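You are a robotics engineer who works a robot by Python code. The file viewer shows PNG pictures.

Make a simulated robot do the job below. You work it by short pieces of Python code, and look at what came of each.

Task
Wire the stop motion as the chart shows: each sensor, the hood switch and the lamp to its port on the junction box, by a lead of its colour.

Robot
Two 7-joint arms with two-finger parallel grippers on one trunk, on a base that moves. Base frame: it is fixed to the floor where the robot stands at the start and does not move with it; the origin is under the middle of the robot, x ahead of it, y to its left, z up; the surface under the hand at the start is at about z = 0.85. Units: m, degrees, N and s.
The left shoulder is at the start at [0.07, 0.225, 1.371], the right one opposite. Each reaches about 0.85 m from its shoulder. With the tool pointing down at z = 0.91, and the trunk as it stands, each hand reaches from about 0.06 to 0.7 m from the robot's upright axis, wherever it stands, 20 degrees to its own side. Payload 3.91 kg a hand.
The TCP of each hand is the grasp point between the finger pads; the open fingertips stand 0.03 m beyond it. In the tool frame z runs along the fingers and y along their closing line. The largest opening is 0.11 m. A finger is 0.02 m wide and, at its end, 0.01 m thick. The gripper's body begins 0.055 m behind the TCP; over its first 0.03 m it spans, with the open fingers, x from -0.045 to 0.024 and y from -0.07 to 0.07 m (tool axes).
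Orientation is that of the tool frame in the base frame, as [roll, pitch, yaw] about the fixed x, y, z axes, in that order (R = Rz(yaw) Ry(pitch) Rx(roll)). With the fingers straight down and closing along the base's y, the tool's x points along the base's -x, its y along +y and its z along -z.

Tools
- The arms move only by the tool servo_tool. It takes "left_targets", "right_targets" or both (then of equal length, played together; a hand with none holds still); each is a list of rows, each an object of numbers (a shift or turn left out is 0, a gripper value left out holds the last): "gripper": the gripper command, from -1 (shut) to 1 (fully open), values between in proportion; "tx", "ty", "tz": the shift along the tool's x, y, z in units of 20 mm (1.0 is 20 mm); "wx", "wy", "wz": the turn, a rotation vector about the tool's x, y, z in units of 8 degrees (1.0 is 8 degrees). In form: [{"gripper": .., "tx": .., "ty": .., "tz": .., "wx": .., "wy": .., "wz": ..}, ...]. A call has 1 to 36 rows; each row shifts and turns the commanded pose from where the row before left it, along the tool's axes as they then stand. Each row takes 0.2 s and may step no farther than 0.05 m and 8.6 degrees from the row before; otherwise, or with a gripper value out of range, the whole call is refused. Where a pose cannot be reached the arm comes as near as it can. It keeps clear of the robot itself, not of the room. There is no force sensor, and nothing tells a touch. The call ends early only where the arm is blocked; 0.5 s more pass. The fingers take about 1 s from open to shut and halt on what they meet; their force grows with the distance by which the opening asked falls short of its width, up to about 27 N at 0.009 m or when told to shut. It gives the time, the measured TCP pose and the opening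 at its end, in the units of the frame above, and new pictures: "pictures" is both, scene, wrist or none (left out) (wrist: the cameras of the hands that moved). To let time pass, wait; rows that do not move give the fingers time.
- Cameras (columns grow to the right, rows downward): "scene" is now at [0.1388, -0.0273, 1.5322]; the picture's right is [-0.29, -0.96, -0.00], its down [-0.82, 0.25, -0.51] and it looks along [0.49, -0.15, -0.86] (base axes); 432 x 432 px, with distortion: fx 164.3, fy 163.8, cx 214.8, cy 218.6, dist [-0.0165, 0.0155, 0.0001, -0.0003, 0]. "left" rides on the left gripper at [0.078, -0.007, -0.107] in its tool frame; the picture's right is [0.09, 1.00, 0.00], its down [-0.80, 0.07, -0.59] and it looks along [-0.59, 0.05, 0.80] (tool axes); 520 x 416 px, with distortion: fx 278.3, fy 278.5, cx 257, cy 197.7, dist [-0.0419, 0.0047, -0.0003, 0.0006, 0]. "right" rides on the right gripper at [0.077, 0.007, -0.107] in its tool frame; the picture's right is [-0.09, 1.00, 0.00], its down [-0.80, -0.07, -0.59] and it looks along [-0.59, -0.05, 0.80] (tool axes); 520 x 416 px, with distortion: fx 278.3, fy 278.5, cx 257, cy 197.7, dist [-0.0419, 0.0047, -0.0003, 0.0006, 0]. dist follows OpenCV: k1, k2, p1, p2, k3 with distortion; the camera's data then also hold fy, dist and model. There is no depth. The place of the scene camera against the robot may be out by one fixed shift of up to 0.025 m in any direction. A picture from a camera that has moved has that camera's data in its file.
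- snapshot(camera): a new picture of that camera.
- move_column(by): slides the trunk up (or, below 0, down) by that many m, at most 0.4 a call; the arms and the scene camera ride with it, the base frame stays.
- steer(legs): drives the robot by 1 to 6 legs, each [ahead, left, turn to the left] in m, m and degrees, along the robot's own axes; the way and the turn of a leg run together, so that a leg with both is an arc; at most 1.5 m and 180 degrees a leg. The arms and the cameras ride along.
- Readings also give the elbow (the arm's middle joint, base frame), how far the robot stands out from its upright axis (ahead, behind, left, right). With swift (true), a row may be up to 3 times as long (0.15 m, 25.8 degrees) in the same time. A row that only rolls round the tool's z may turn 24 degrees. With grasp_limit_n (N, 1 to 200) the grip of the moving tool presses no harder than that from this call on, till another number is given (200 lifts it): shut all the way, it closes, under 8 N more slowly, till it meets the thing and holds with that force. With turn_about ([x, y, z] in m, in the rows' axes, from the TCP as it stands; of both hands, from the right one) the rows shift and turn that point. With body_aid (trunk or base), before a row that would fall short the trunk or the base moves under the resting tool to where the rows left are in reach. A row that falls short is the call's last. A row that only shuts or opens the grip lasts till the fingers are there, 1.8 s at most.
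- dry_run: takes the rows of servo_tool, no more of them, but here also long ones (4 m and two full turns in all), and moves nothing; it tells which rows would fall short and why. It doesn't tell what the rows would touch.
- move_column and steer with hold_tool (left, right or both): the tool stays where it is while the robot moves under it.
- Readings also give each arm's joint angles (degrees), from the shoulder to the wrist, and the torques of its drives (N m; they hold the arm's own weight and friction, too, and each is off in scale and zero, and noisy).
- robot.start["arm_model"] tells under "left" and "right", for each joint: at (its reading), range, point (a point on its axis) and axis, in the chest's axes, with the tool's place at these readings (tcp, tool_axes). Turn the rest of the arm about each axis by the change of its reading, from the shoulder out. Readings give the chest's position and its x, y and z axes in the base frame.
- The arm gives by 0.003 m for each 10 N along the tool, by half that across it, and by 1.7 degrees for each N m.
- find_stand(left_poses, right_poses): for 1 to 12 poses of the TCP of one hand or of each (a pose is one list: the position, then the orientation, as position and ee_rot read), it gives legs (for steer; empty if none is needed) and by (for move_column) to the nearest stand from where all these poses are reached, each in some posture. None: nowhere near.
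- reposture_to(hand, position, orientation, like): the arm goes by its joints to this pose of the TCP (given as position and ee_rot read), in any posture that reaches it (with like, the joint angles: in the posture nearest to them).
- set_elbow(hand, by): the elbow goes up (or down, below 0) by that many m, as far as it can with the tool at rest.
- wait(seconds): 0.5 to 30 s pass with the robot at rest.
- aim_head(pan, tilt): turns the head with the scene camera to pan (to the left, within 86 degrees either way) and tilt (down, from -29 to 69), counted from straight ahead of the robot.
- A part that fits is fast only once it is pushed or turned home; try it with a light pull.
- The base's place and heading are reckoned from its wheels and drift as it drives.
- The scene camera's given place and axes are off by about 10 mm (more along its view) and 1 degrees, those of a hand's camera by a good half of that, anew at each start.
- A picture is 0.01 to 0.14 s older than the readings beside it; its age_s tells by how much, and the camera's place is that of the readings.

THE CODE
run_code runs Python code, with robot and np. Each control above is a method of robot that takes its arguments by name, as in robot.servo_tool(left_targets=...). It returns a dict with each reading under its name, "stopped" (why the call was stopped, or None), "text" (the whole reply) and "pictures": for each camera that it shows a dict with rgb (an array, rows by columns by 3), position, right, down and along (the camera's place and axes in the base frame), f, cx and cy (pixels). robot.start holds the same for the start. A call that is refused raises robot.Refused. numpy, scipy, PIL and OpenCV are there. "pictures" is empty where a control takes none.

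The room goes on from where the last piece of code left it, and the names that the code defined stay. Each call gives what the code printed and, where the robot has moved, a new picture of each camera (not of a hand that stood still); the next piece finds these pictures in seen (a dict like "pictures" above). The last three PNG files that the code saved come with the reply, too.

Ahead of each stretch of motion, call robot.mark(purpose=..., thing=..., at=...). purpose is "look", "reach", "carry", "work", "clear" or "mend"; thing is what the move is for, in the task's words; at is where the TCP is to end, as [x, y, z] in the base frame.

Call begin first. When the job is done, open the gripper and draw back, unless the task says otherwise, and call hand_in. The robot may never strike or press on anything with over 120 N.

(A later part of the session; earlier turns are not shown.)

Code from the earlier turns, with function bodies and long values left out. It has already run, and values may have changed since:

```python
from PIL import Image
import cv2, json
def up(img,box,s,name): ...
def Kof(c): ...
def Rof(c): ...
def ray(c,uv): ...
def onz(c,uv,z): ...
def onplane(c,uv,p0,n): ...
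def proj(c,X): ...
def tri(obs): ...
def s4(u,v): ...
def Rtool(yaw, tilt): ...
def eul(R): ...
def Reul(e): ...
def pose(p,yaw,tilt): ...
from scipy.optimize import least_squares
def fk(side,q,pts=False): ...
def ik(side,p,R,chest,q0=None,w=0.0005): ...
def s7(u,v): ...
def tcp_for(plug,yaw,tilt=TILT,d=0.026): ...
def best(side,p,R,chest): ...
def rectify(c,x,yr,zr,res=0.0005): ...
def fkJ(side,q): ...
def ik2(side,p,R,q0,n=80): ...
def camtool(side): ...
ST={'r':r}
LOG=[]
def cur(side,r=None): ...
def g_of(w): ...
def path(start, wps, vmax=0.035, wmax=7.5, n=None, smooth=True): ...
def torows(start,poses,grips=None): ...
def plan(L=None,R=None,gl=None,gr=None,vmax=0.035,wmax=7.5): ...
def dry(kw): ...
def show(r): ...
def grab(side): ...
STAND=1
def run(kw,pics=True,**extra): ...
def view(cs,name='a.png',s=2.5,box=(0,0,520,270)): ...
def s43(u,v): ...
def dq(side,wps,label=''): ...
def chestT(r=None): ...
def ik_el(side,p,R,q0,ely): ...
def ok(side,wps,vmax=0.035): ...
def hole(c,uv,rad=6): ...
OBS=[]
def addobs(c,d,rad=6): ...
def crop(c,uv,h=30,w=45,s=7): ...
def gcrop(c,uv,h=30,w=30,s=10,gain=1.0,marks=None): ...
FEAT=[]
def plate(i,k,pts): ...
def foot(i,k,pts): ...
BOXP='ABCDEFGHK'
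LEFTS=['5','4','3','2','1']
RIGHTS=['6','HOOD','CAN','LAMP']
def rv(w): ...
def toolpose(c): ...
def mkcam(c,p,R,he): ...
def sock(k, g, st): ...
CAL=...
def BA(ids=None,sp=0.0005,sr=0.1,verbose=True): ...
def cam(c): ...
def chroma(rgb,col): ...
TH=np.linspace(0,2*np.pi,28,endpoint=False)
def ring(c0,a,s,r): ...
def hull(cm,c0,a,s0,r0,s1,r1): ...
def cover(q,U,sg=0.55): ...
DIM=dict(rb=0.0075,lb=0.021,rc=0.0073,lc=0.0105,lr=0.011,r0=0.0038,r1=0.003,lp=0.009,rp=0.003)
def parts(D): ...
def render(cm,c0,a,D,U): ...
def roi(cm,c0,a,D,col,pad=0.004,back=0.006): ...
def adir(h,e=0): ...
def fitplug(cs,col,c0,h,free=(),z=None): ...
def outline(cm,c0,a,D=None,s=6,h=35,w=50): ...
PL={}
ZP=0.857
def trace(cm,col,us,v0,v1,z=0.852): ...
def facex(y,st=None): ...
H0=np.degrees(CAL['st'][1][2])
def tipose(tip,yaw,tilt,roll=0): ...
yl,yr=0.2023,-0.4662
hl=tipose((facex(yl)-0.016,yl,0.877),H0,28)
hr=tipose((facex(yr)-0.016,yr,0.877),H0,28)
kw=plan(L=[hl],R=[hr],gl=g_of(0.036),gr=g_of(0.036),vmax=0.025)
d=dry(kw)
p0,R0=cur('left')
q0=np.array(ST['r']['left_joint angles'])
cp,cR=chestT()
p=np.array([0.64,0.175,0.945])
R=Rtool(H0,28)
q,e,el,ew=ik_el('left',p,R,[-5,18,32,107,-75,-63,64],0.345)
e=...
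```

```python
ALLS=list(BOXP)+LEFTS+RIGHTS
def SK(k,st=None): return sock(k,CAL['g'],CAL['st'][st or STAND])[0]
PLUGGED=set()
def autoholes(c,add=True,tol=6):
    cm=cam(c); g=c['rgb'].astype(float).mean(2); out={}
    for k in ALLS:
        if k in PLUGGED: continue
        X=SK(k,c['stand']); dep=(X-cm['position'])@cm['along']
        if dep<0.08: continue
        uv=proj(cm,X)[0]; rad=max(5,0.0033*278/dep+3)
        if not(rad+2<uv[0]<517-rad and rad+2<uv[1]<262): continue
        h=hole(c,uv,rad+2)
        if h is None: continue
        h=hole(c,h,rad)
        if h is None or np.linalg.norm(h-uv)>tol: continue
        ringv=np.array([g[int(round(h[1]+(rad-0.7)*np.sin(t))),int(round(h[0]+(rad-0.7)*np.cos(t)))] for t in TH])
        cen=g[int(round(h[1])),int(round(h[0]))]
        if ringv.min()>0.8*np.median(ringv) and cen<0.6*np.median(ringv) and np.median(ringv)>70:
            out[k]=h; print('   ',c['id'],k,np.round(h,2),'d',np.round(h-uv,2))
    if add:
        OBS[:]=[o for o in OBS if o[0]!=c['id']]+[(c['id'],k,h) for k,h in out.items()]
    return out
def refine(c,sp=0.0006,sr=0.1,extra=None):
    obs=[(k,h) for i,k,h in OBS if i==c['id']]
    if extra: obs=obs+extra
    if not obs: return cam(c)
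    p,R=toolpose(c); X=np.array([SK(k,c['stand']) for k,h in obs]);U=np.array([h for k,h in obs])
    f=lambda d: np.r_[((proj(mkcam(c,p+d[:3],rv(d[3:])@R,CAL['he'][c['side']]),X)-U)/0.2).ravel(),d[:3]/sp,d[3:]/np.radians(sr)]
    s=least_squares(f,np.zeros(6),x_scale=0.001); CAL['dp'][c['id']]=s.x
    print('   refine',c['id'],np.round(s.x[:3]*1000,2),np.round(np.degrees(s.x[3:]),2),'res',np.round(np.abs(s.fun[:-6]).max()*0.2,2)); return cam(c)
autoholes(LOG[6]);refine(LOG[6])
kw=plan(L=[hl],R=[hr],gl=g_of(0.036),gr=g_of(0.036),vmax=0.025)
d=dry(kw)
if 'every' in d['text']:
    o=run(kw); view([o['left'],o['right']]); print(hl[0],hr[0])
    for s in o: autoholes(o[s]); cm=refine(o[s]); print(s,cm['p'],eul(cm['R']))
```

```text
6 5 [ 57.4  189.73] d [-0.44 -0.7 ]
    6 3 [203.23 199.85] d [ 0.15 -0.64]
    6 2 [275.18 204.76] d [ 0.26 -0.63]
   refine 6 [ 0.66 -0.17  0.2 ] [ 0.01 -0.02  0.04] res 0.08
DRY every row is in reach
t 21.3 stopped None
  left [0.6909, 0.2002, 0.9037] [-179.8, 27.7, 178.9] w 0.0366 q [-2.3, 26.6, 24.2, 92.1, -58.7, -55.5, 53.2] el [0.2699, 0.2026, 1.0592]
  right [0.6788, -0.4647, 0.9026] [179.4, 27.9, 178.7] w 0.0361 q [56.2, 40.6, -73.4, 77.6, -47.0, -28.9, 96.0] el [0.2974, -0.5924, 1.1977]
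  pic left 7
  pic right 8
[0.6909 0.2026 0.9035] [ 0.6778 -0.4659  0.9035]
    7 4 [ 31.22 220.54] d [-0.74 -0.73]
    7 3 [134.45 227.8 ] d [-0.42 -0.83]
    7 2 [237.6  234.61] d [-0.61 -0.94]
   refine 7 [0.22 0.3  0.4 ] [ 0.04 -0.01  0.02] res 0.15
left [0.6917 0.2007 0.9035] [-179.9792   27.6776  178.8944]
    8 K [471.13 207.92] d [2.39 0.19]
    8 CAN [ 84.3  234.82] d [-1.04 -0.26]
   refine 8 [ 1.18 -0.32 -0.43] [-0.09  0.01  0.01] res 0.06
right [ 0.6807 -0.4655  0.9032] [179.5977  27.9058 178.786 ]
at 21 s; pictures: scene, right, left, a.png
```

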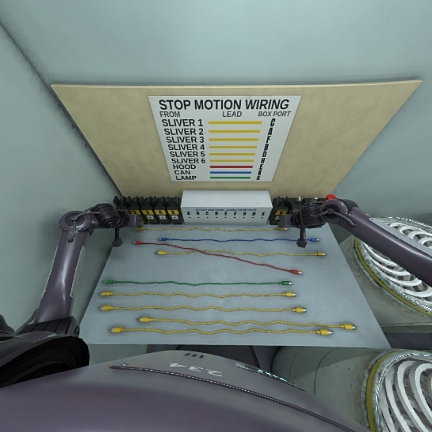

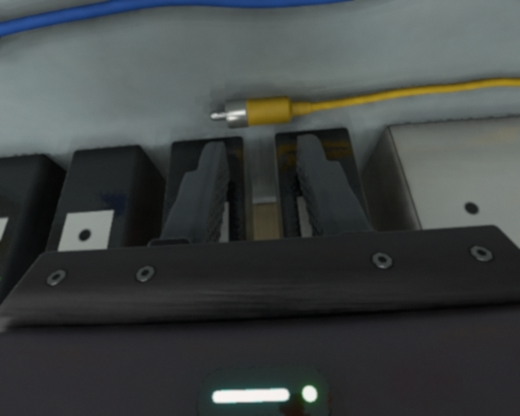

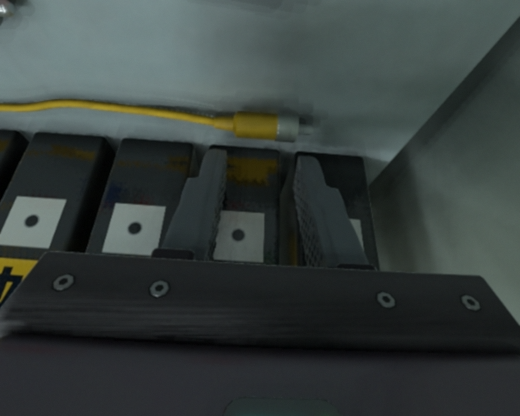

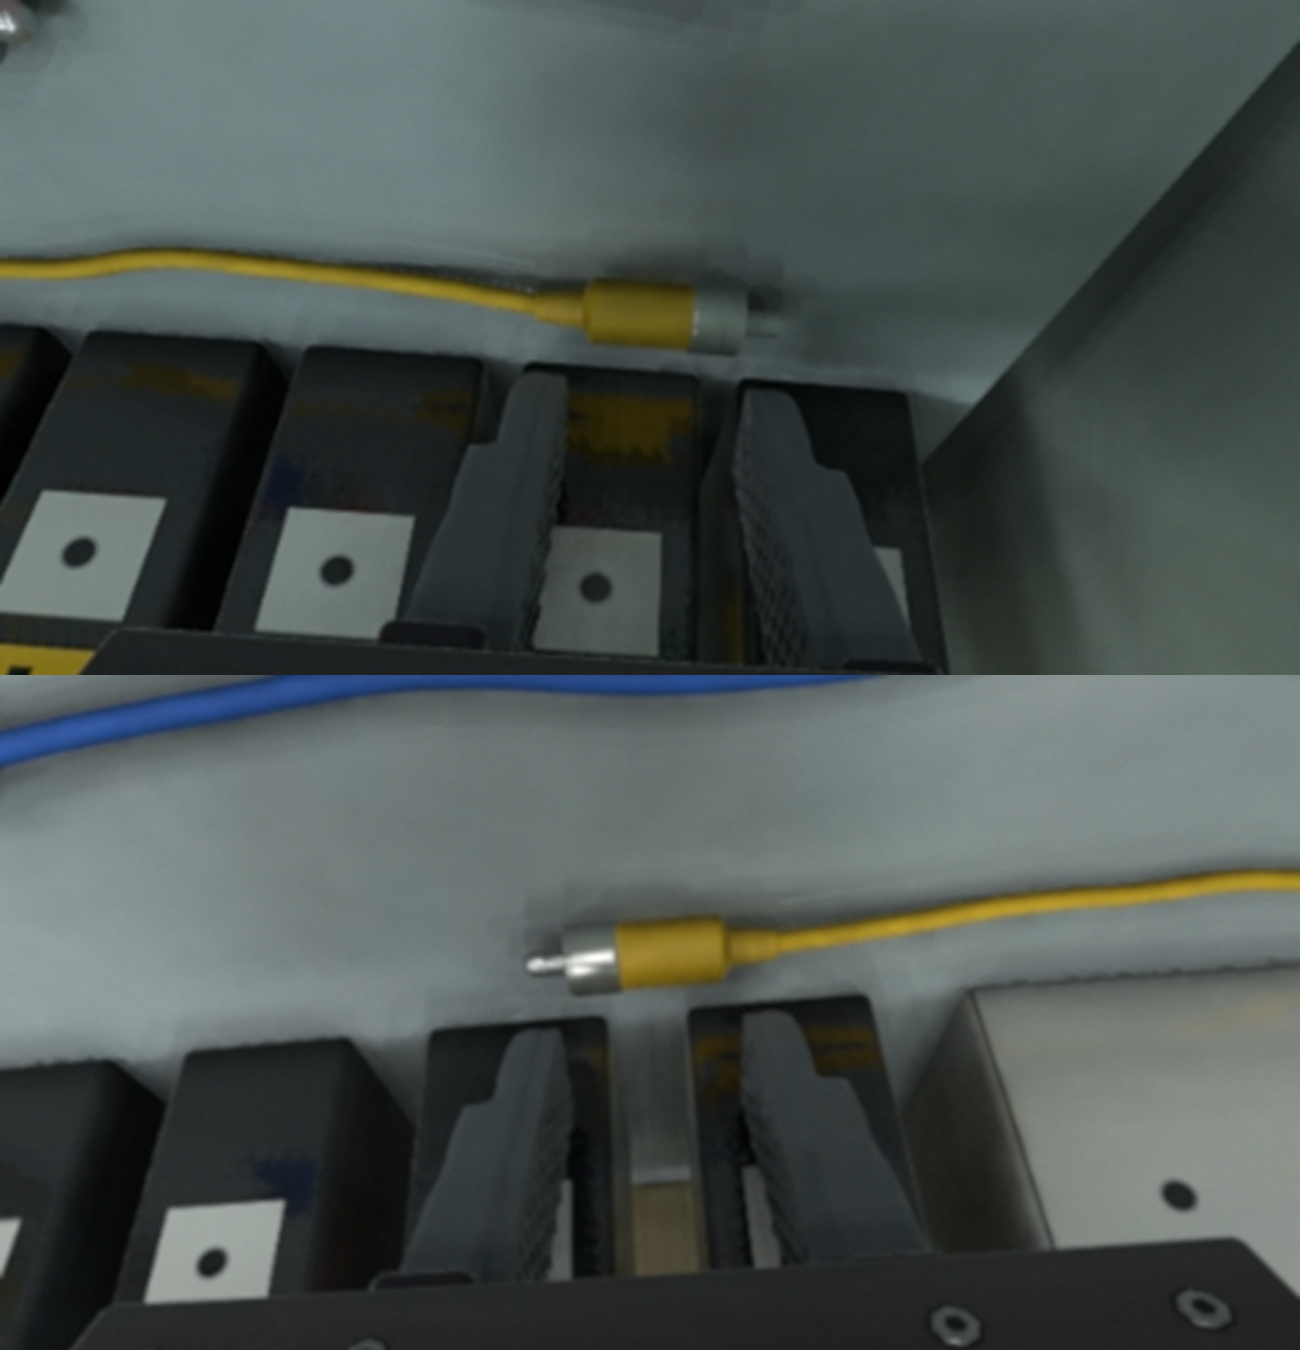

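```python
BA()
cs={i:cam(LOG[i]) for i in range(2,9)}
for nm,ids in (('y1L',(7,6,4)),('y1R',(8,5,3)),('bL',(6,4,2)),('rL',(6,4,2))):
    c0,hh,dd,e=fitplug([cs[i] for i in ids],nm[0],PL[nm][0],PL[nm][1]);print(nm,c0,hh,e);PL[nm]=(c0,hh)
EST={}
_cur_read=lambda side:(np.array(ST['r'][side+'_position'],float),Reul(ST['r'][side+'_ee_rot']))
def cur(side,r=None):
    return EST[side] if side in EST else _cur_read(side)
def grab(side):
    c=dict(robot.snapshot(camera=side)['pictures'][side]); c['side']=side; c['tp'],c['tR']=_cur_read(side); c['w']=ST['r'][side+'_gripper_width']; c['stand']=STAND; c['q']=ST['r'][side+'_joint angles'];c['id']=len(LOG); LOG.append(c); return c
def run(kw,pics=True,holes=True,**extra):
    r=robot.servo_tool(**kw,**extra); ST['r']=r; show(r)
    if r['stopped']: print(r['text'])
    out={}
    for s in('left','right'):
        if s+'_targets' in kw:
            EST.pop(s,None)
            if pics:
                c=out[s]=grab(s); print('  pic',s,c['id'])
                if holes and abs((eul(c['tR'])[2]%360)-180)<50: autoholes(c); refine(c)
                cm=cam(c); EST[s]=(cm['p'],cm['R']); print('  est',s,cm['p'],'tip',cm['p']+0.03*cm['R'][:,2])
    return out
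for s,i in(('left',7),('right',8)): EST[s]=(cs[i]['p'],cs[i]['R'])
print(EST['left'][0],EST['right'][0],facex(yl),facex(yr))
```

```text
cost 48.20493330148468 g [ 0.9097  0.8514  0.04    0.225   0.055  -0.2351  0.0651  0.0143  0.0219  0.0017] sd [0.0007 0.0008 0.     0.0002 0.0001 0.0003 0.0002 0.     0.0001 0.0003]
fo [0.0006 0.0095] st {1: array([ 0.7127, -0.1996, -0.0201])} [0.001  0.0003 0.0012]
left [-1.03   -1.223   6.6239] [-0.1067 -0.1255  0.126 ] sd [0.6787 0.2722 1.0863] [0.1808 0.0852 0.0554]
right [-7.457  -3.7389  6.2622] [-0.3134  0.3353 -0.1784] sd [0.6449 0.3291 1.0896] [0.1945 0.1113 0.0582]
2 rms 0.19 (array([-0.37, -0.17,  0.01]), array([-0.01,  0.02, -0.04]))
3 rms 0.20 (array([-0.11,  0.77, -0.25]), array([0.04, 0.03, 0.03]))
4 rms 0.26 (array([0.05, 0.05, 0.55]), array([-0.07, -0.02,  0.03]))
5 rms 0.27 (array([-0.36, -0.41, -0.17]), array([ 0.  , -0.04, -0.02]))
6 rms 0.03 (array([ 0.39, -0.27,  0.12]), array([-0.  , -0.02,  0.03]))
7 rms 0.07 (array([-0.12,  0.25,  0.27]), array([ 0.04, -0.01,  0.01]))
8 rms 0.02 (array([ 0.56, -0.12, -0.53]), array([-0.07,  0.01,  0.01]))
('left', 0.1101) rms 0.23 [ 0.  -0.3  0.2 -0.4 -0.1 -0.1 -0.2 -0.2]
('left', 0.0798) rms 0.21 [ 0.   0.1  0.2  0.  -0.3  0.4  0.1 -0. ]
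('right', 0.11) rms 0.24 [-0.1 -0.3  0.1 -0.2  0.3 -0.2 -0.   0.5]
('right', 0.0802) rms 0.23 [-0.2  0.5 -0.3  0.1  0.1 -0.   0.   0.2]
y1L [0.6935 0.2068 0.8577] 88.83193777970824 0.07775290914163678
y1R [ 0.6819 -0.4708  0.8575] -91.01704518954965 0.07700402890952812
bL [0.6388 0.084  0.8565] 88.17638651873813 0.06309587614014513
rL [0.6209 0.193  0.8565] 85.55443878217079 0.07118420948671642
[0.6913 0.2006 0.9033] [ 0.6801 -0.4653  0.9031] 0.7208376720951355 0.7073764525904631
at 21 s; pictures: none, as the robot has not moved
```

```python
def seq(side,stages):
    # stages: list of (waypoints, vmax, grip) -> rows
    st=cur(side);rows=[]
    for wps,vm,g in stages:
        if wps is None: rows.append({'gripper':float(g)} if g is not None else dict(tx=0.)); continue
        ps=path(st,wps,vm); rows+=torows(st,ps,None if g is None else [g]*len(ps)); st=ps[-1]
    return rows
def both(stL=None,stR=None):
    # same stage structure for both hands; each stage padded to the same number of rows
    S={'left':stL,'right':stR}; S={k:v for k,v in S.items() if v}; st={k:cur(k) for k in S}; rows={k:[] for k in S}
    for j in range(len(list(S.values())[0])):
        n=max([len(path(st[k],S[k][j][0],S[k][j][1])) for k in S if S[k][j][0]]+[1])
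        for k in S:
            wps,vm,g=S[k][j]
            if wps:
                ps=path(st[k],wps,vm,n=n); rows[k]+=torows(st[k],ps,None if g is None else [g]*n); st[k]=ps[-1]
            else: rows[k]+=[{'gripper':float(g)} if g is not None else dict(tx=0.)]*n
    return {k+'_targets':v for k,v in rows.items()}
yl,yr=0.2018,-0.4658
a1=tipose((facex(yl)-0.0106,yl,0.864),H0,28);a2=tipose((facex(yl)-0.0104,yl,0.857),H0,28);a3=tipose((0.6736,yl,0.857),H0,28)
b1=tipose((facex(yr)-0.0106,yr,0.864),H0,28);b2=tipose((facex(yr)-0.0104,yr,0.857),H0,28);b3=tipose((0.6696,yr,0.857),H0,28)
robot.mark(purpose="work",thing="rear yellow lead, drawn out from the sensors",at=list(map(float,a3[0])))
kw=both([([a1,a2],0.008,None),(None,0,None),([a3],0.009,None)],[([b1,b2],0.008,None),(None,0,None),([b3],0.009,None)])
d=dry(kw)
if 'every' in d['text']:
    o=run(kw); view([o['left'],o['right']])
```

```text
DRY every row is in reach
t 23.9 stopped None
  left [0.6584, 0.2016, 0.8854] [-179.8, 28.2, 179.0] w 0.0366 q [-10.4, 25.7, 25.2, 96.5, -53.9, -52.0, 51.0] el [0.2298, 0.205, 1.0578]
  right [0.6549, -0.4656, 0.8844] [180.0, 28.6, 179.0] w 0.0361 q [52.5, 43.7, -74.0, 82.0, -42.8, -30.7, 95.2] el [0.277, -0.6034, 1.1904]
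  pic left 9
  est left [0.6586 0.2017 0.8847] tip [0.6728 0.2014 0.8583]
  pic right 10
  est right [ 0.6552 -0.4654  0.8846] tip [ 0.6695 -0.4657  0.8583]
at 24 s; pictures: scene, right, left, a.png
```

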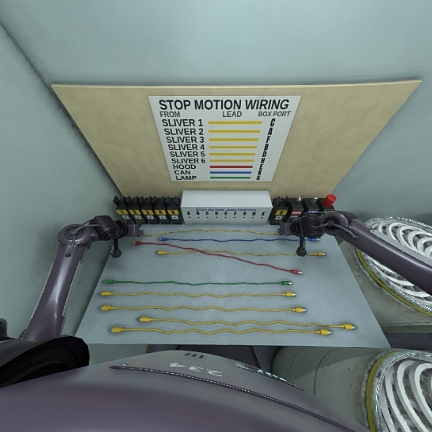

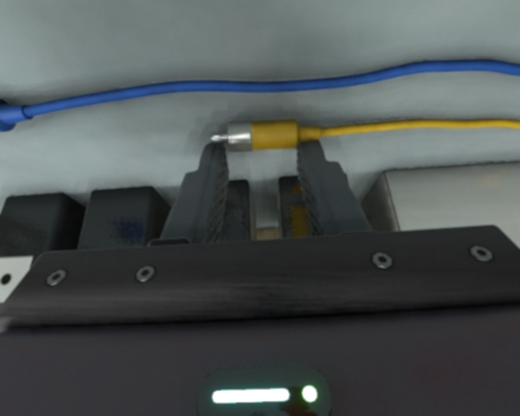

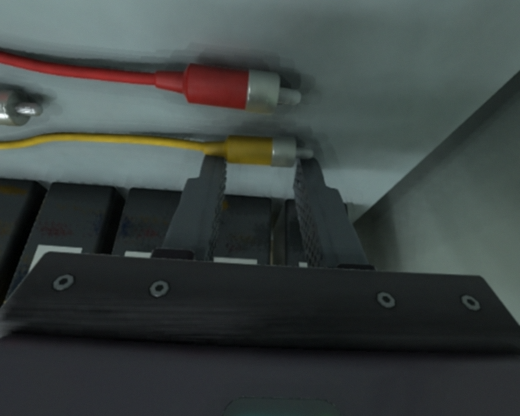

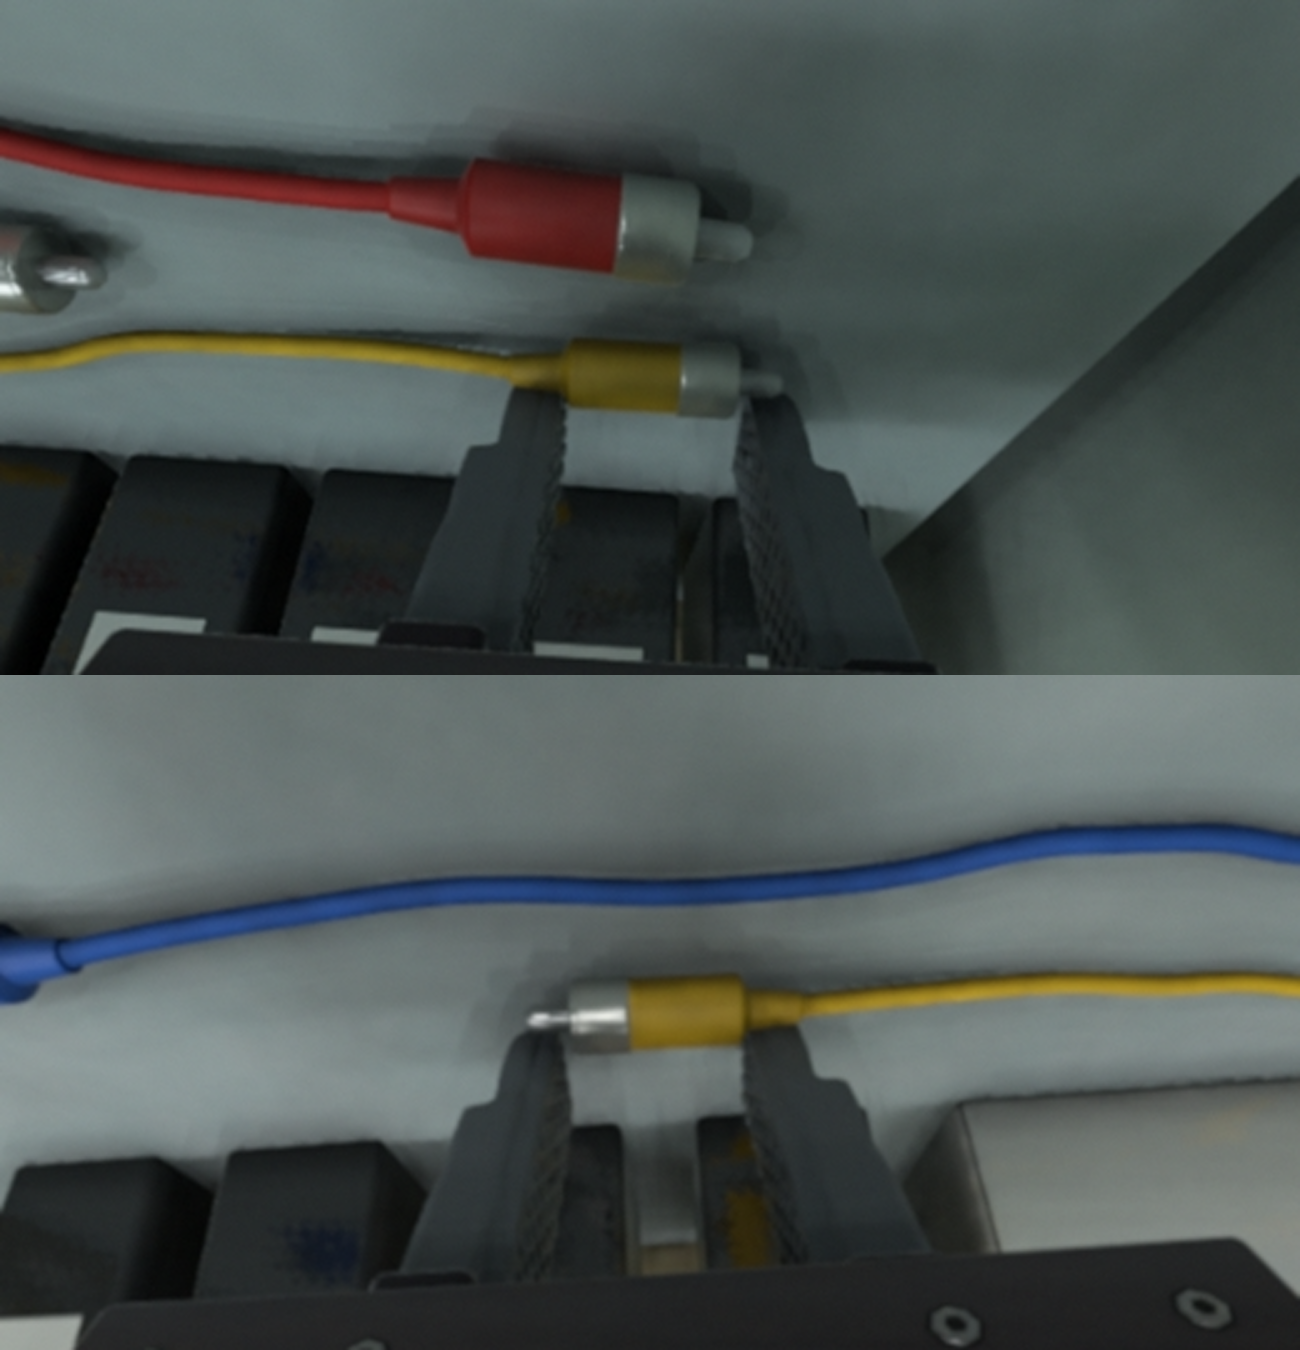

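```python
ims=[]
for nm,i,uv,h in (('y1L',9,(272,152),89),('y1R',10,(252,136),-91)):
    cm=cam(LOG[i]); c0,hh,dd,e=fitplug([cm],'y',onz(cm,uv,ZP),h,z=ZP); PL[nm]=(c0,hh)
    a=adir(np.radians(hh)); print(nm,c0,hh,e,'face gap',facex(c0[1])-c0[0],'relief in tool',cm['R'].T@(c0-0.023*a-cm['p']),'pin',cm['R'].T@(c0+0.015*a-cm['p']))
    ims.append(outline(cm,c0,a,s=8,h=30,w=70))
    c1,h1,dd,e=fitplug([cm],'y',c0,hh); print('  free z',c1,h1,e)
cm=cam(LOG[9]);c0,hh,dd,e=fitplug([cm,cs[6],cs[4]],'r',PL['rL'][0],PL['rL'][1],('rb','lb'));print('rL',c0,hh,dd,e)
ims.append(outline(cm,c0,adir(np.radians(hh)),s=8,h=30,w=70))
Image.fromarray(np.vstack(ims)).save('a.png')
print('blue',trace(cam(LOG[10]),'b',range(160,400,30),50,110).T)
print(ST['r']['left_joint torques'],ST['r']['right_joint torques'])
```

```text
y1L [0.6581 0.2054 0.857 ] 91.22560908523813 0.07367694040129039 face gap 0.0628056532397111 relief in tool [ 0.0128 -0.0192  0.0246] pin [0.0141 0.0188 0.0238]
  free z [0.6575 0.2054 0.8574] 91.24924665110434 0.0727839038413968
y1R [ 0.6539 -0.4693  0.857 ] -94.09987658652705 0.06583060254298709 face gap 0.05341888982173604 relief in tool [0.0132 0.0191 0.0243] pin [ 0.015  -0.0189  0.0233]
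  free z [ 0.6543 -0.4693  0.8567] -94.04199158267674 0.06563670596963314
rL [0.6205 0.1927 0.8568] 85.70957948537625 [0.0068 0.0216] 0.07876303957944739
blue [[ 0.6243  0.6248  0.6262  0.6283  0.6297  0.6302  0.6303  0.6292]
 [-0.5031 -0.4908 -0.4789 -0.467  -0.4548 -0.4426 -0.4304 -0.4186]]
[5.32, 8.3, 4.63, 6.31, 0.27, 0.0, -0.02] [8.92, 2.67, 4.41, 4.34, 0.11, -0.04, -0.06]
at 24 s; pictures: a.png
```

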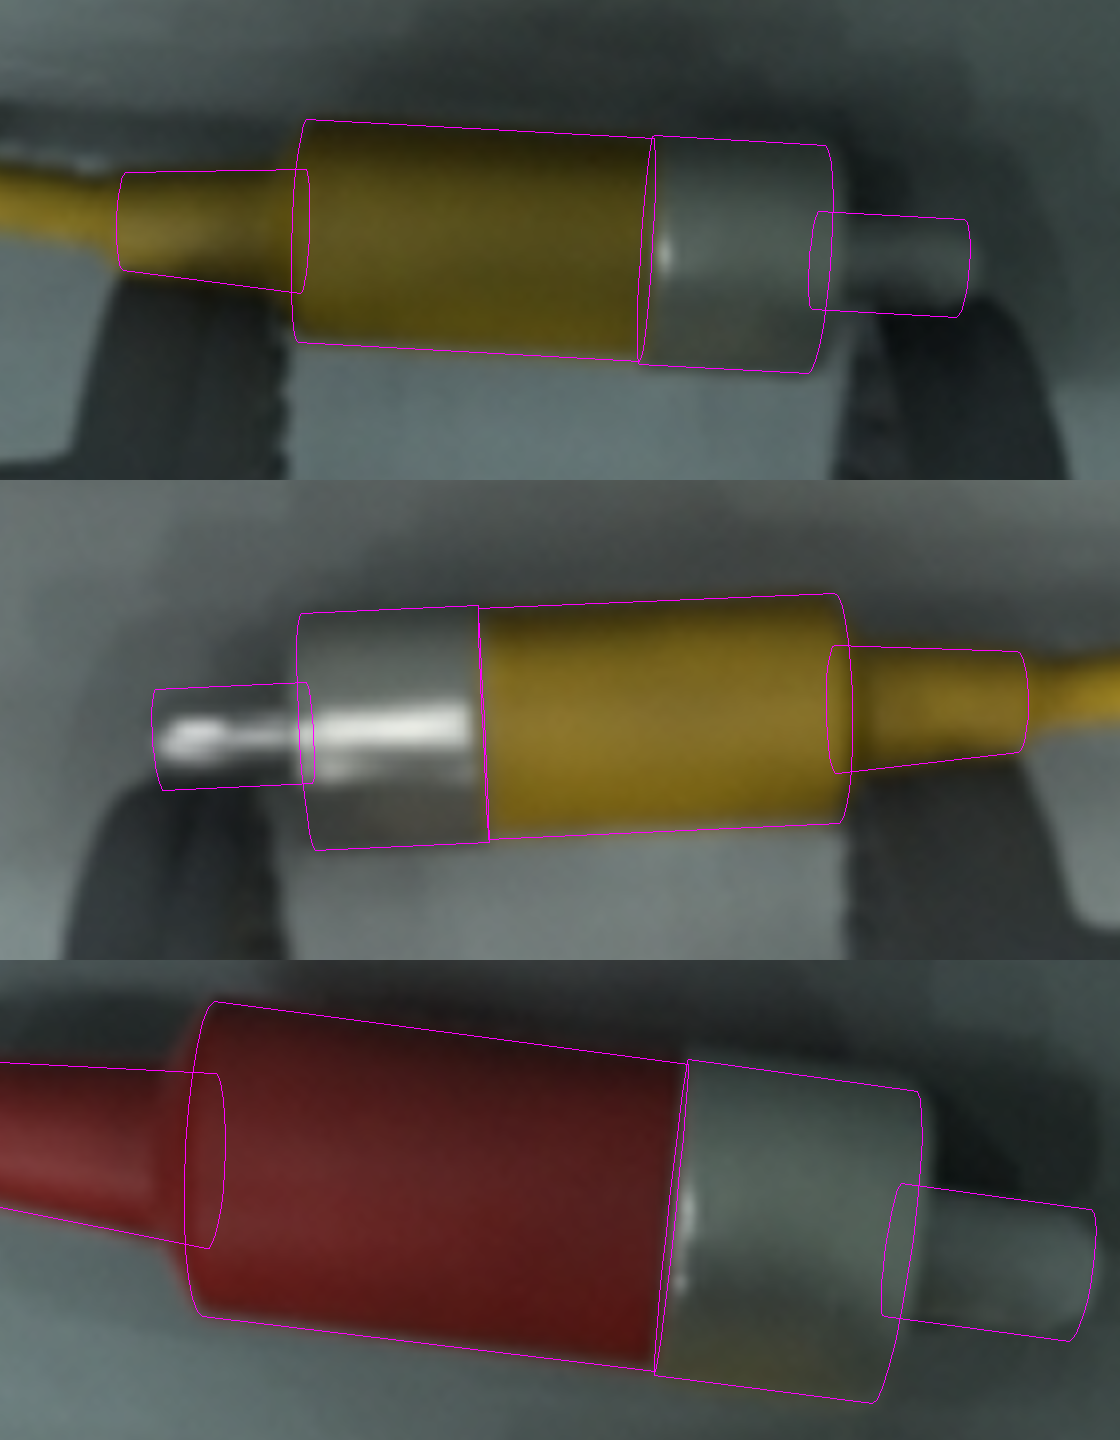

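```python
DIM.update(lc=0.011,lp=0.0085,rc=0.0069,lb=0.0214)
def boxpts(x,y,z,n=5):
    g=np.array(np.meshgrid(np.linspace(*x,n),np.linspace(*y,2*n),np.linspace(*z,n))).reshape(3,-1).T; return g
HB=dict(body=boxpts((-0.045,0.024),(-0.058,0.058),(-0.12,-0.055)),cam=boxpts((0.06,0.105),(-0.03,0.03),(-0.14,-0.095),4),wrist=boxpts((-0.04,0.04),(-0.045,0.045),(-0.24,-0.12),4))
def sdbox(X,lo,hi):
    d=np.maximum(np.array(lo)-X,X-np.array(hi)); return np.linalg.norm(np.maximum(d,0),axis=1)+np.minimum(d.max(1),0)
def poses_of(side,rows):
    p,R=cur(side);out=[]
    for w in rows:
        p=p+R@np.array([w.get('tx',0),w.get('ty',0),w.get('tz',0)])*0.02;R=R@rv(np.radians(8)*np.array([w.get('wx',0),w.get('wy',0),w.get('wz',0)]));out.append((p,R))
    return out
def clearance(kw):
    st=CAL['st'][STAND]; Rz=rv([0,0,st[2]]); o=np.array([st[0],st[1],0]); ps={}
    for s in('left','right'):
        ps[s]=poses_of(s,kw[s+'_targets']) if s+'_targets' in kw else None
        if ps[s] is None: continue
        best={}
        for j,(p,R) in enumerate(ps[s]):
            for nm,B in HB.items():
                X=((p+B@R.T)-o)@Rz
                ds={'box':sdbox(X,(0,-0.19,0),(0.1,0.19,0.98)),'sens':sdbox(X,(0.0015,-0.455,0),(0.1,0.47,0.963)),'fork':sdbox(X,(0.012,-0.455,0),(0.1,0.47,1.002)),'wall':0.53-X[:,1],'table':X[:,2]-0.85}
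                for k in PLUGGED:
                    y=((SK(k)-o)@Rz)[1]; ds['plug'+k]=sdbox(X,(-0.06,y-0.007,0.9),(0,y+0.007,0.917))
                for k,v in ds.items():
                    if v.min()<best.get((nm,k),(0.02,0))[0]: best[(nm,k)]=(round(v.min(),4),j)
        print('  clear',s,best)
    n=max(len(v) for v in ps.values() if v)
    for s in ps:
        if ps[s] is None: ps[s]=[cur(s)]*n
    A=np.vstack(list(HB.values()))[::3]; from scipy.spatial import cKDTree
    print('  hands',round(min(cKDTree(a[0]+A@a[1].T).query(b[0]+A@b[1].T)[0].min() for a,b in zip(ps['left'],ps['right'])),3))
def go(kw,force=False,**extra):
    clearance(kw); d=dry(kw)
    if 'every' in d['text'] or force:
        o=run(kw,**extra)
        if o: view(list(o.values()))
        return o
def grasp_pose(c0,h,tilt=15,roll=0,s=-0.0105,clr=0.0008,back=0.0):
    a=adir(np.radians(h)); P0=np.array([c0[0],c0[1],ZP])+a*s
    R=tipose((0,0,0),h,tilt,roll)[1]
    low=0.0097*abs(R[2,0])+0.016*abs(R[2,1])     # lowest finger corner under the tip centre
    depth=((ZP-0.8503)-clr-low)/(-R[2,2])
    tip=P0+R[:,2]*(depth-back)
    return tip-0.03*R[:,2],R
gl_=grasp_pose(*PL['y1L'],tilt=15,roll=-2,back=0.024);gr_=grasp_pose(*PL['y1R'],tilt=12,roll=6,back=0.024)
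up_l=tipose((0.675,0.2014,0.876),H0,27);up_r=tipose((0.671,-0.4657,0.876),H0,27)
ml=tipose((0.652,0.195,0.886),45,21,-2);mr=tipose((0.645,-0.46,0.886),-47,20,5)
kw=both([([up_l,ml,gl_],0.02,g_of(0.023))],[([up_r,mr,gr_],0.02,g_of(0.022))])
for s in('left','right'):
    for w in kw[s+'_targets'][:2]: w['gripper']=g_of(0.036)
robot.mark(purpose="reach",thing="plugs of the rear yellow lead",at=list(map(float,grasp_pose(*PL['y1L'],tilt=15,roll=-2)[0])))
clearance(kw);dry(kw);print(len(kw['left_targets']))
```

```text
clear left {('body', 'sens'): (np.float64(0.0072), 14), ('body', 'fork'): (np.float64(0.0177), 14)}
  clear right {('body', 'fork'): (np.float64(0.0153), 14), ('body', 'sens'): (np.float64(0.0048), 14)}
  hands 0.358
DRY every row is in reach
15
at 24 s; pictures: scene
```

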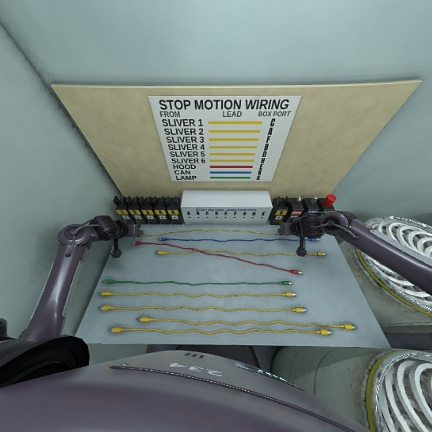

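```python
gl_=grasp_pose(PL['y1L'][0],89.5,tilt=15,roll=-2.5,back=0.024);gr_=grasp_pose(PL['y1R'][0],-91.5,tilt=12,roll=7,back=0.024)
kw=both([([up_l,ml,gl_],0.02,g_of(0.023))],[([up_r,mr,gr_],0.02,g_of(0.022))])
for s in('left','right'):
    for w in kw[s+'_targets'][:2]: w['gripper']=g_of(0.036)
o=go(kw);print(gl_[0],gr_[0])
```

```text
clear left {('body', 'sens'): (np.float64(0.0099), 14)}
  clear right {('body', 'sens'): (np.float64(0.0091), 14), ('body', 'fork'): (np.float64(0.0196), 14)}
  hands 0.359
DRY every row is in reach
t 28.2 stopped None
  left [0.6564, 0.1841, 0.9066] [-177.4, 15.2, -89.9] w 0.0232 q [5.2, 13.7, 17.4, 93.7, -21.2, -99.0, 104.3] el [0.2892, 0.131, 1.041]
  right [0.6488, -0.4492, 0.9053] [173.2, 12.2, 87.1] w 0.022 q [40.2, 11.3, -21.3, 59.6, -82.8, -80.3, 174.5] el [0.3273, -0.4689, 1.1148]
  pic left 11
  est left [0.6572 0.1831 0.9057] tip [0.6585 0.1909 0.8768]
  pic right 12
  est right [ 0.6492 -0.4491  0.9057] tip [ 0.6524 -0.4556  0.8766]
[0.6557 0.1817 0.9064] [ 0.6483 -0.4478  0.9075]
at 28 s; pictures: scene, right, left, a.png
```

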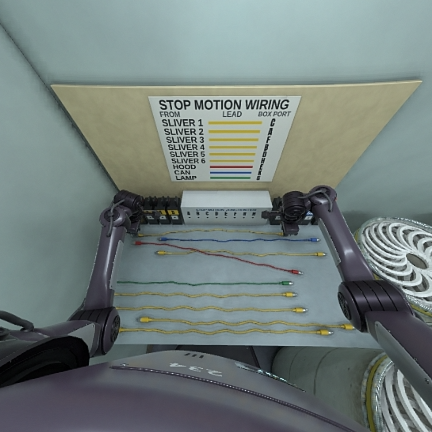

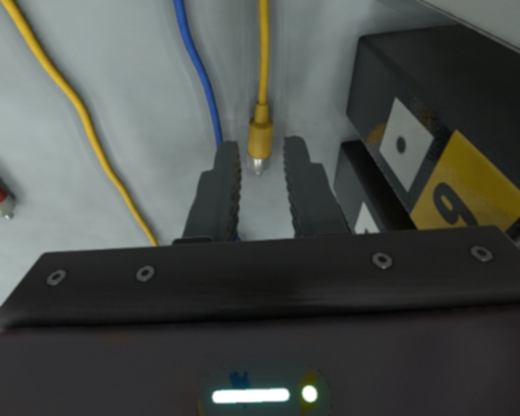

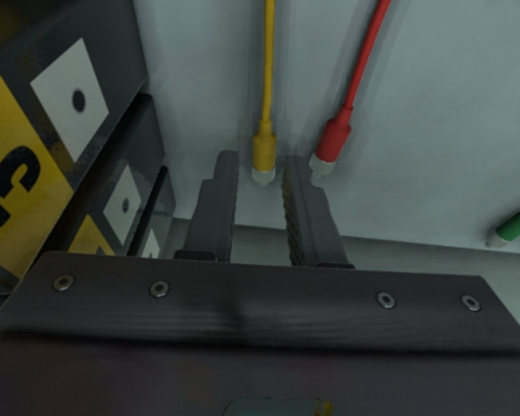

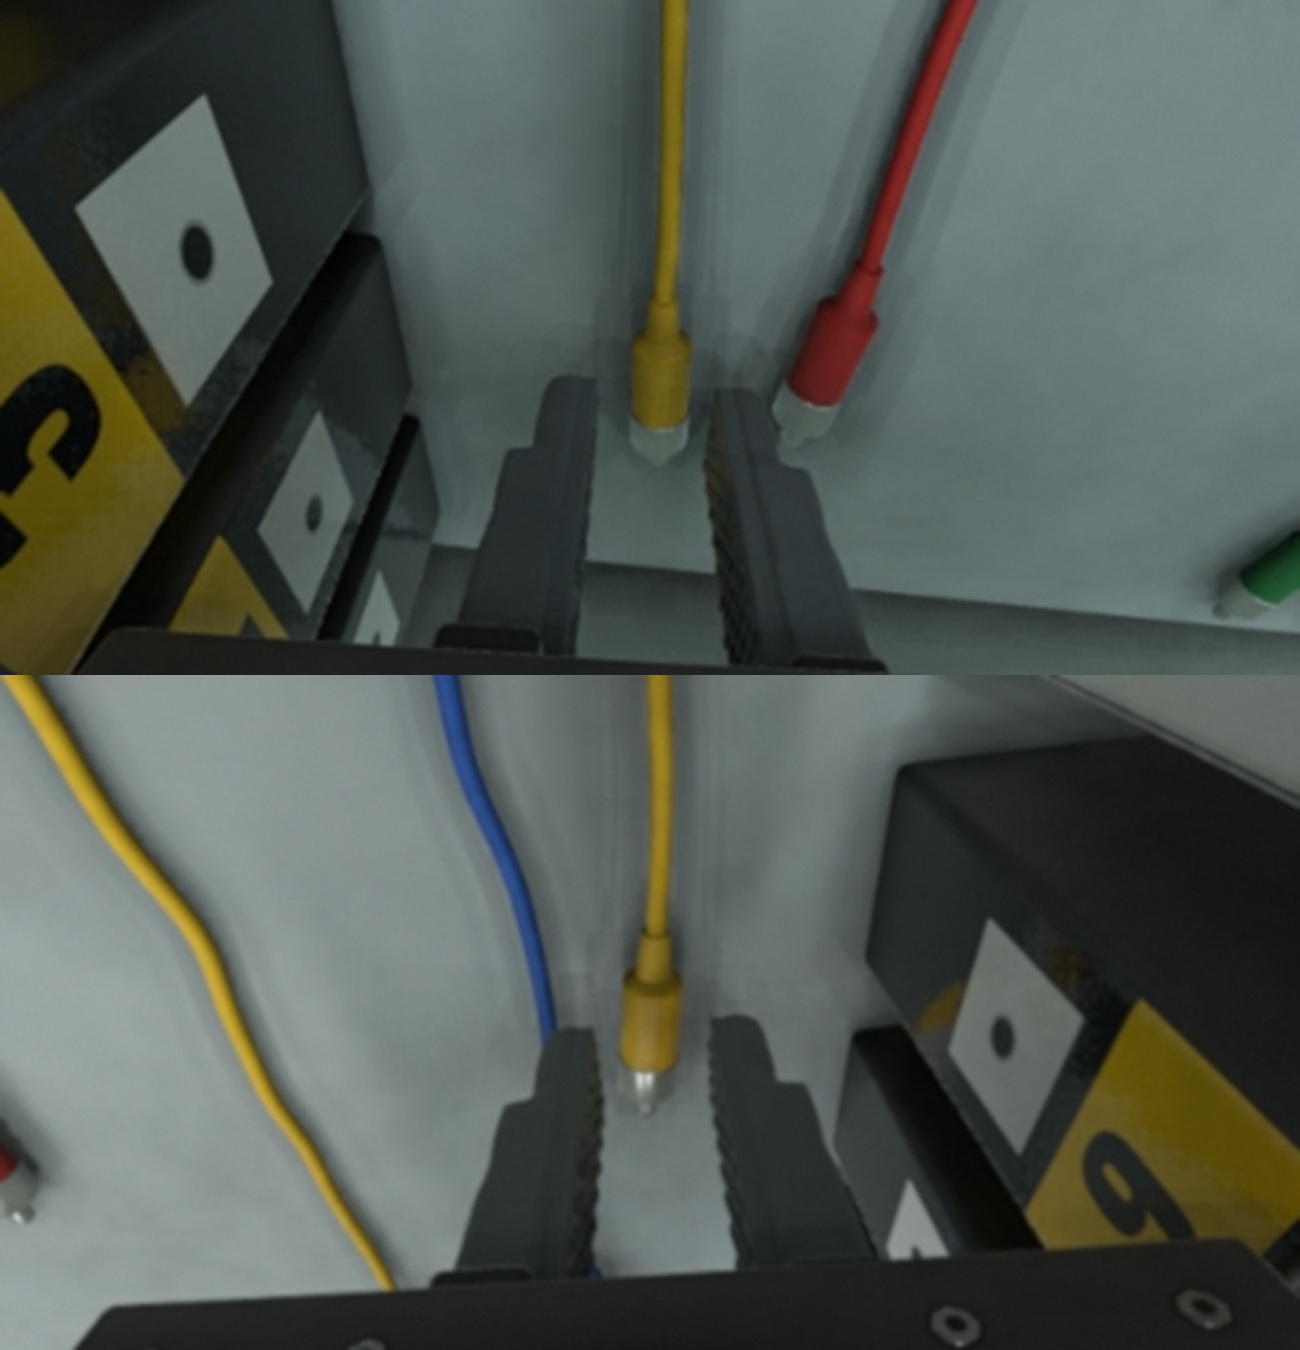

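```python
addobs(LOG[11],{'3':(78.5,101)},15);addobs(LOG[11],{'2':(125.5,205)},10);addobs(LOG[12],{'6':(401,145)},11)
for i,k in((11,'3'),(11,'2'),(12,'6')): print(k,proj(cam(LOG[i]),SK(k)))
def autoplate(i,k,which=(0,1,2,3)):
    c=LOG[i];cm=cam(c);s,ey=sock(k,CAL['g'],CAL['st'][c['stand']]);h=CAL['g'][7]
    off=[o[2] for o in OBS if o[0]==i and o[1]==k]; off=off[0]-proj(cm,s)[0] if off else 0
    g=cv2.GaussianBlur(c['rgb'].astype(np.float32).mean(2),(0,0),0.5)
    from scipy.ndimage import map_coordinates
    cs_=[(-1,-1),(1,-1),(1,1),(-1,1)];lines=[]
    K=Kof(cm);D=np.array(cm['dist'])
    for j in range(4):
        A=np.array(cs_[j]);B=np.array(cs_[(j+1)%4]);pts=[]
        for t in np.linspace(0.15,0.85,12):
            m=A+(B-A)*t;u=proj(cm,s+ey*m[0]*h+[0,0,m[1]*h])[0]+off;m2=m+(B-A)*0.01;d=proj(cm,s+ey*m2[0]*h+[0,0,m2[1]*h])[0]+off-u;n=np.array([d[1],-d[0]])/np.linalg.norm(d)
            tt=np.arange(-3.5,3.51,0.25);pr=map_coordinates(g,[u[1]+n[1]*tt,u[0]+n[0]*tt],order=3,mode='nearest');gr=np.abs(np.gradient(pr));w=np.clip(gr-0.4*gr.max(),0,None);pts.append(u+n*(w*tt).sum()/w.sum())
        un=cv2.undistortPoints(np.array([pts]),K,D)[:,0] if False else cv2.undistortPoints(np.array(pts)[:,None,:],K,D)[:,0]
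        mu=un.mean(0);n=np.linalg.svd(un-mu)[2][1];lines.append(np.r_[n,-n@mu])
    out=[]
    for j in range(4):
        x=np.cross(lines[j-1],lines[j]);x=x/x[2];uv=cv2.projectPoints(x[None],np.zeros(3),np.zeros(3),K,D)[0][0,0];out.append(tuple(uv) if j in which else None)
    FEAT[:]=[f for f in FEAT if not(f[0]==i and f[1]==k and f[2]=='p')];plate(i,k,out)
for i,k in((11,'3'),(11,'2'),(12,'6'),(7,'3'),(6,'5'),(6,'3'),(6,'2'),(4,'3'),(4,'2'),(5,'6'),(5,'LAMP'),(3,'6'),(3,'HOOD'),(3,'CAN'),(2,'5'),(2,'1')): autoplate(i,k)
BA()
for s,i,nm,j in(('left',11,'y1L',9),('right',12,'y1R',10)):
    cm=cam(LOG[i]);EST[s]=(cm['p'],cm['R'])
    c0,hh,dd,e=fitplug([cm],'y',PL[nm][0],PL[nm][1],z=ZP);print(nm,c0,hh,e,'before',PL[nm],fitplug([cam(LOG[j])],'y',PL[nm][0],PL[nm][1],z=ZP)[:2]);PL[nm]=(c0,hh)
```

```text
3 [ 78.34 100.72]; 
2 [125.04 205.64]; 
6 [400.6  144.66]; 
3 [[ 75.0416 100.5774]]
2 [[123.5827 205.1657]]
6 [[405.3017 145.3726]]
cost 88.05147557489971 g [ 0.9096  0.8512  0.04    0.225   0.0551 -0.2351  0.065   0.014   0.0219  0.0014] sd [0.0003 0.0004 0.     0.0002 0.0001 0.0002 0.0001 0.     0.0001 0.0003]
fo [0.0009 0.0095] st {1: array([ 0.712 , -0.1998, -0.0215])} [0.0003 0.0003 0.0008]
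left [-1.3704 -1.2307  5.3696] [ 0.242  -0.1132  0.1816] sd [0.3281 0.2295 0.3898] [0.111  0.0715 0.0509]
right [-7.8898 -3.7041  5.0365] [ 0.0534  0.2952 -0.1664] sd [0.3826 0.3072 0.4277] [0.1401 0.1018 0.0555]
2 rms 0.17 (array([-0.09, -0.24,  0.29]), array([ 0.01, -0.02, -0.05]))
3 rms 0.21 (array([ 0.29,  0.73, -0.35]), array([0.03, 0.02, 0.01]))
4 rms 0.26 (array([0.21, 0.11, 0.64]), array([-0.06, -0.08,  0.04]))
5 rms 0.30 (array([-0.3 , -0.54, -0.42]), array([ 0.01, -0.02, -0.03]))
6 rms 0.15 (array([ 0.33, -0.12,  0.18]), array([-0.02, -0.01,  0.01]))
7 rms 0.21 (array([-0.27,  0.45, -0.05]), array([0.04, 0.01, 0.04]))
8 rms 0.02 (array([ 0.2 , -0.24, -1.13]), array([-0.07,  0.02,  0.01]))
11 rms 0.32 (array([-0.18, -0.24,  0.03]), array([-0.08,  0.02, -0.03]))
12 rms 0.30 (array([-0.19,  0.17,  0.64]), array([ 0.  , -0.02,  0.01]))
('left', 0.1101) rms 0.25 [ 0.1 -0.3  0.3 -0.3 -0.2 -0.2 -0.3 -0.3]
('left', 0.0798) rms 0.20 [-0.1  0.2  0.1  0.1 -0.3  0.4  0.2 -0. ]
('right', 0.11) rms 0.22 [ 0.1 -0.2  0.2 -0.1  0.1 -0.3 -0.   0.4]
('right', 0.0802) rms 0.27 [-0.3  0.6 -0.3  0.1  0.2 -0.1  0.1  0.2]
y1L [0.6564 0.2058 0.857 ] 93.57361373689007 0.07174309095323886 before (array([0.6581, 0.2054, 0.857 ]), np.float64(91.22560908523813)) (array([0.6581, 0.2055, 0.857 ]), np.float64(91.07487995311472))
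y1R [ 0.6524 -0.4695  0.857 ] -98.32400661837369 0.08006234992880701 before (array([ 0.6539, -0.4693,  0.857 ]), np.float64(-94.09987658652705)) (array([ 0.6539, -0.4693,  0.857 ]), np.float64(-94.09870073122892))
at 28 s; pictures: none, as the robot has not moved
```

```python
def gp(nm,h=None,**k):
    c0,hh=PL[nm]; h=hh if h is None else h
    cen=c0+adir(np.radians(hh))*(-0.0105)
    return grasp_pose(cen+adir(np.radians(h))*0.0105,h,**k)
gl_=gp('y1L',91,tilt=15,roll=-2.5,clr=0.0003);gr_=gp('y1R',-93,tilt=12,roll=6.8,clr=0.0003)
kw=both([([gl_],0.01,None),(None,0,None),(None,0,-1)],[([gr_],0.01,None),(None,0,None),(None,0,-1)])
o=go(kw);print(gl_[0],gr_[0])
```

```text
clear left {('body', 'sens'): (np.float64(0.0084), 0), ('body', 'fork'): (np.float64(0.0189), 0)}
  clear right {('body', 'sens'): (np.float64(0.0041), 5), ('body', 'fork'): (np.float64(0.0146), 5)}
  hands 0.363
DRY every row is in reach
t 30.1 stopped None
  left [0.6551, 0.1889, 0.8839] [-177.1, 15.0, -88.5] w 0.0133 q [4.2, 14.8, 16.4, 90.7, -20.0, -95.3, 105.7] el [0.2871, 0.1378, 1.0406]
  right [0.6482, -0.4531, 0.8835] [173.2, 12.0, 85.4] w 0.0134 q [37.1, 12.1, -21.6, 60.2, -70.0, -79.7, 164.2] el [0.3136, -0.4706, 1.1003]
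  pic left 13
  est left [0.6553 0.1886 0.8839] tip [0.6566 0.1964 0.8549]
  pic right 14
  est right [ 0.6486 -0.454   0.8846] tip [ 0.6516 -0.4604  0.8555]
[0.6561 0.1883 0.8828] [ 0.6511 -0.4532  0.8836]
at 30 s; pictures: scene, right, left, a.png
```

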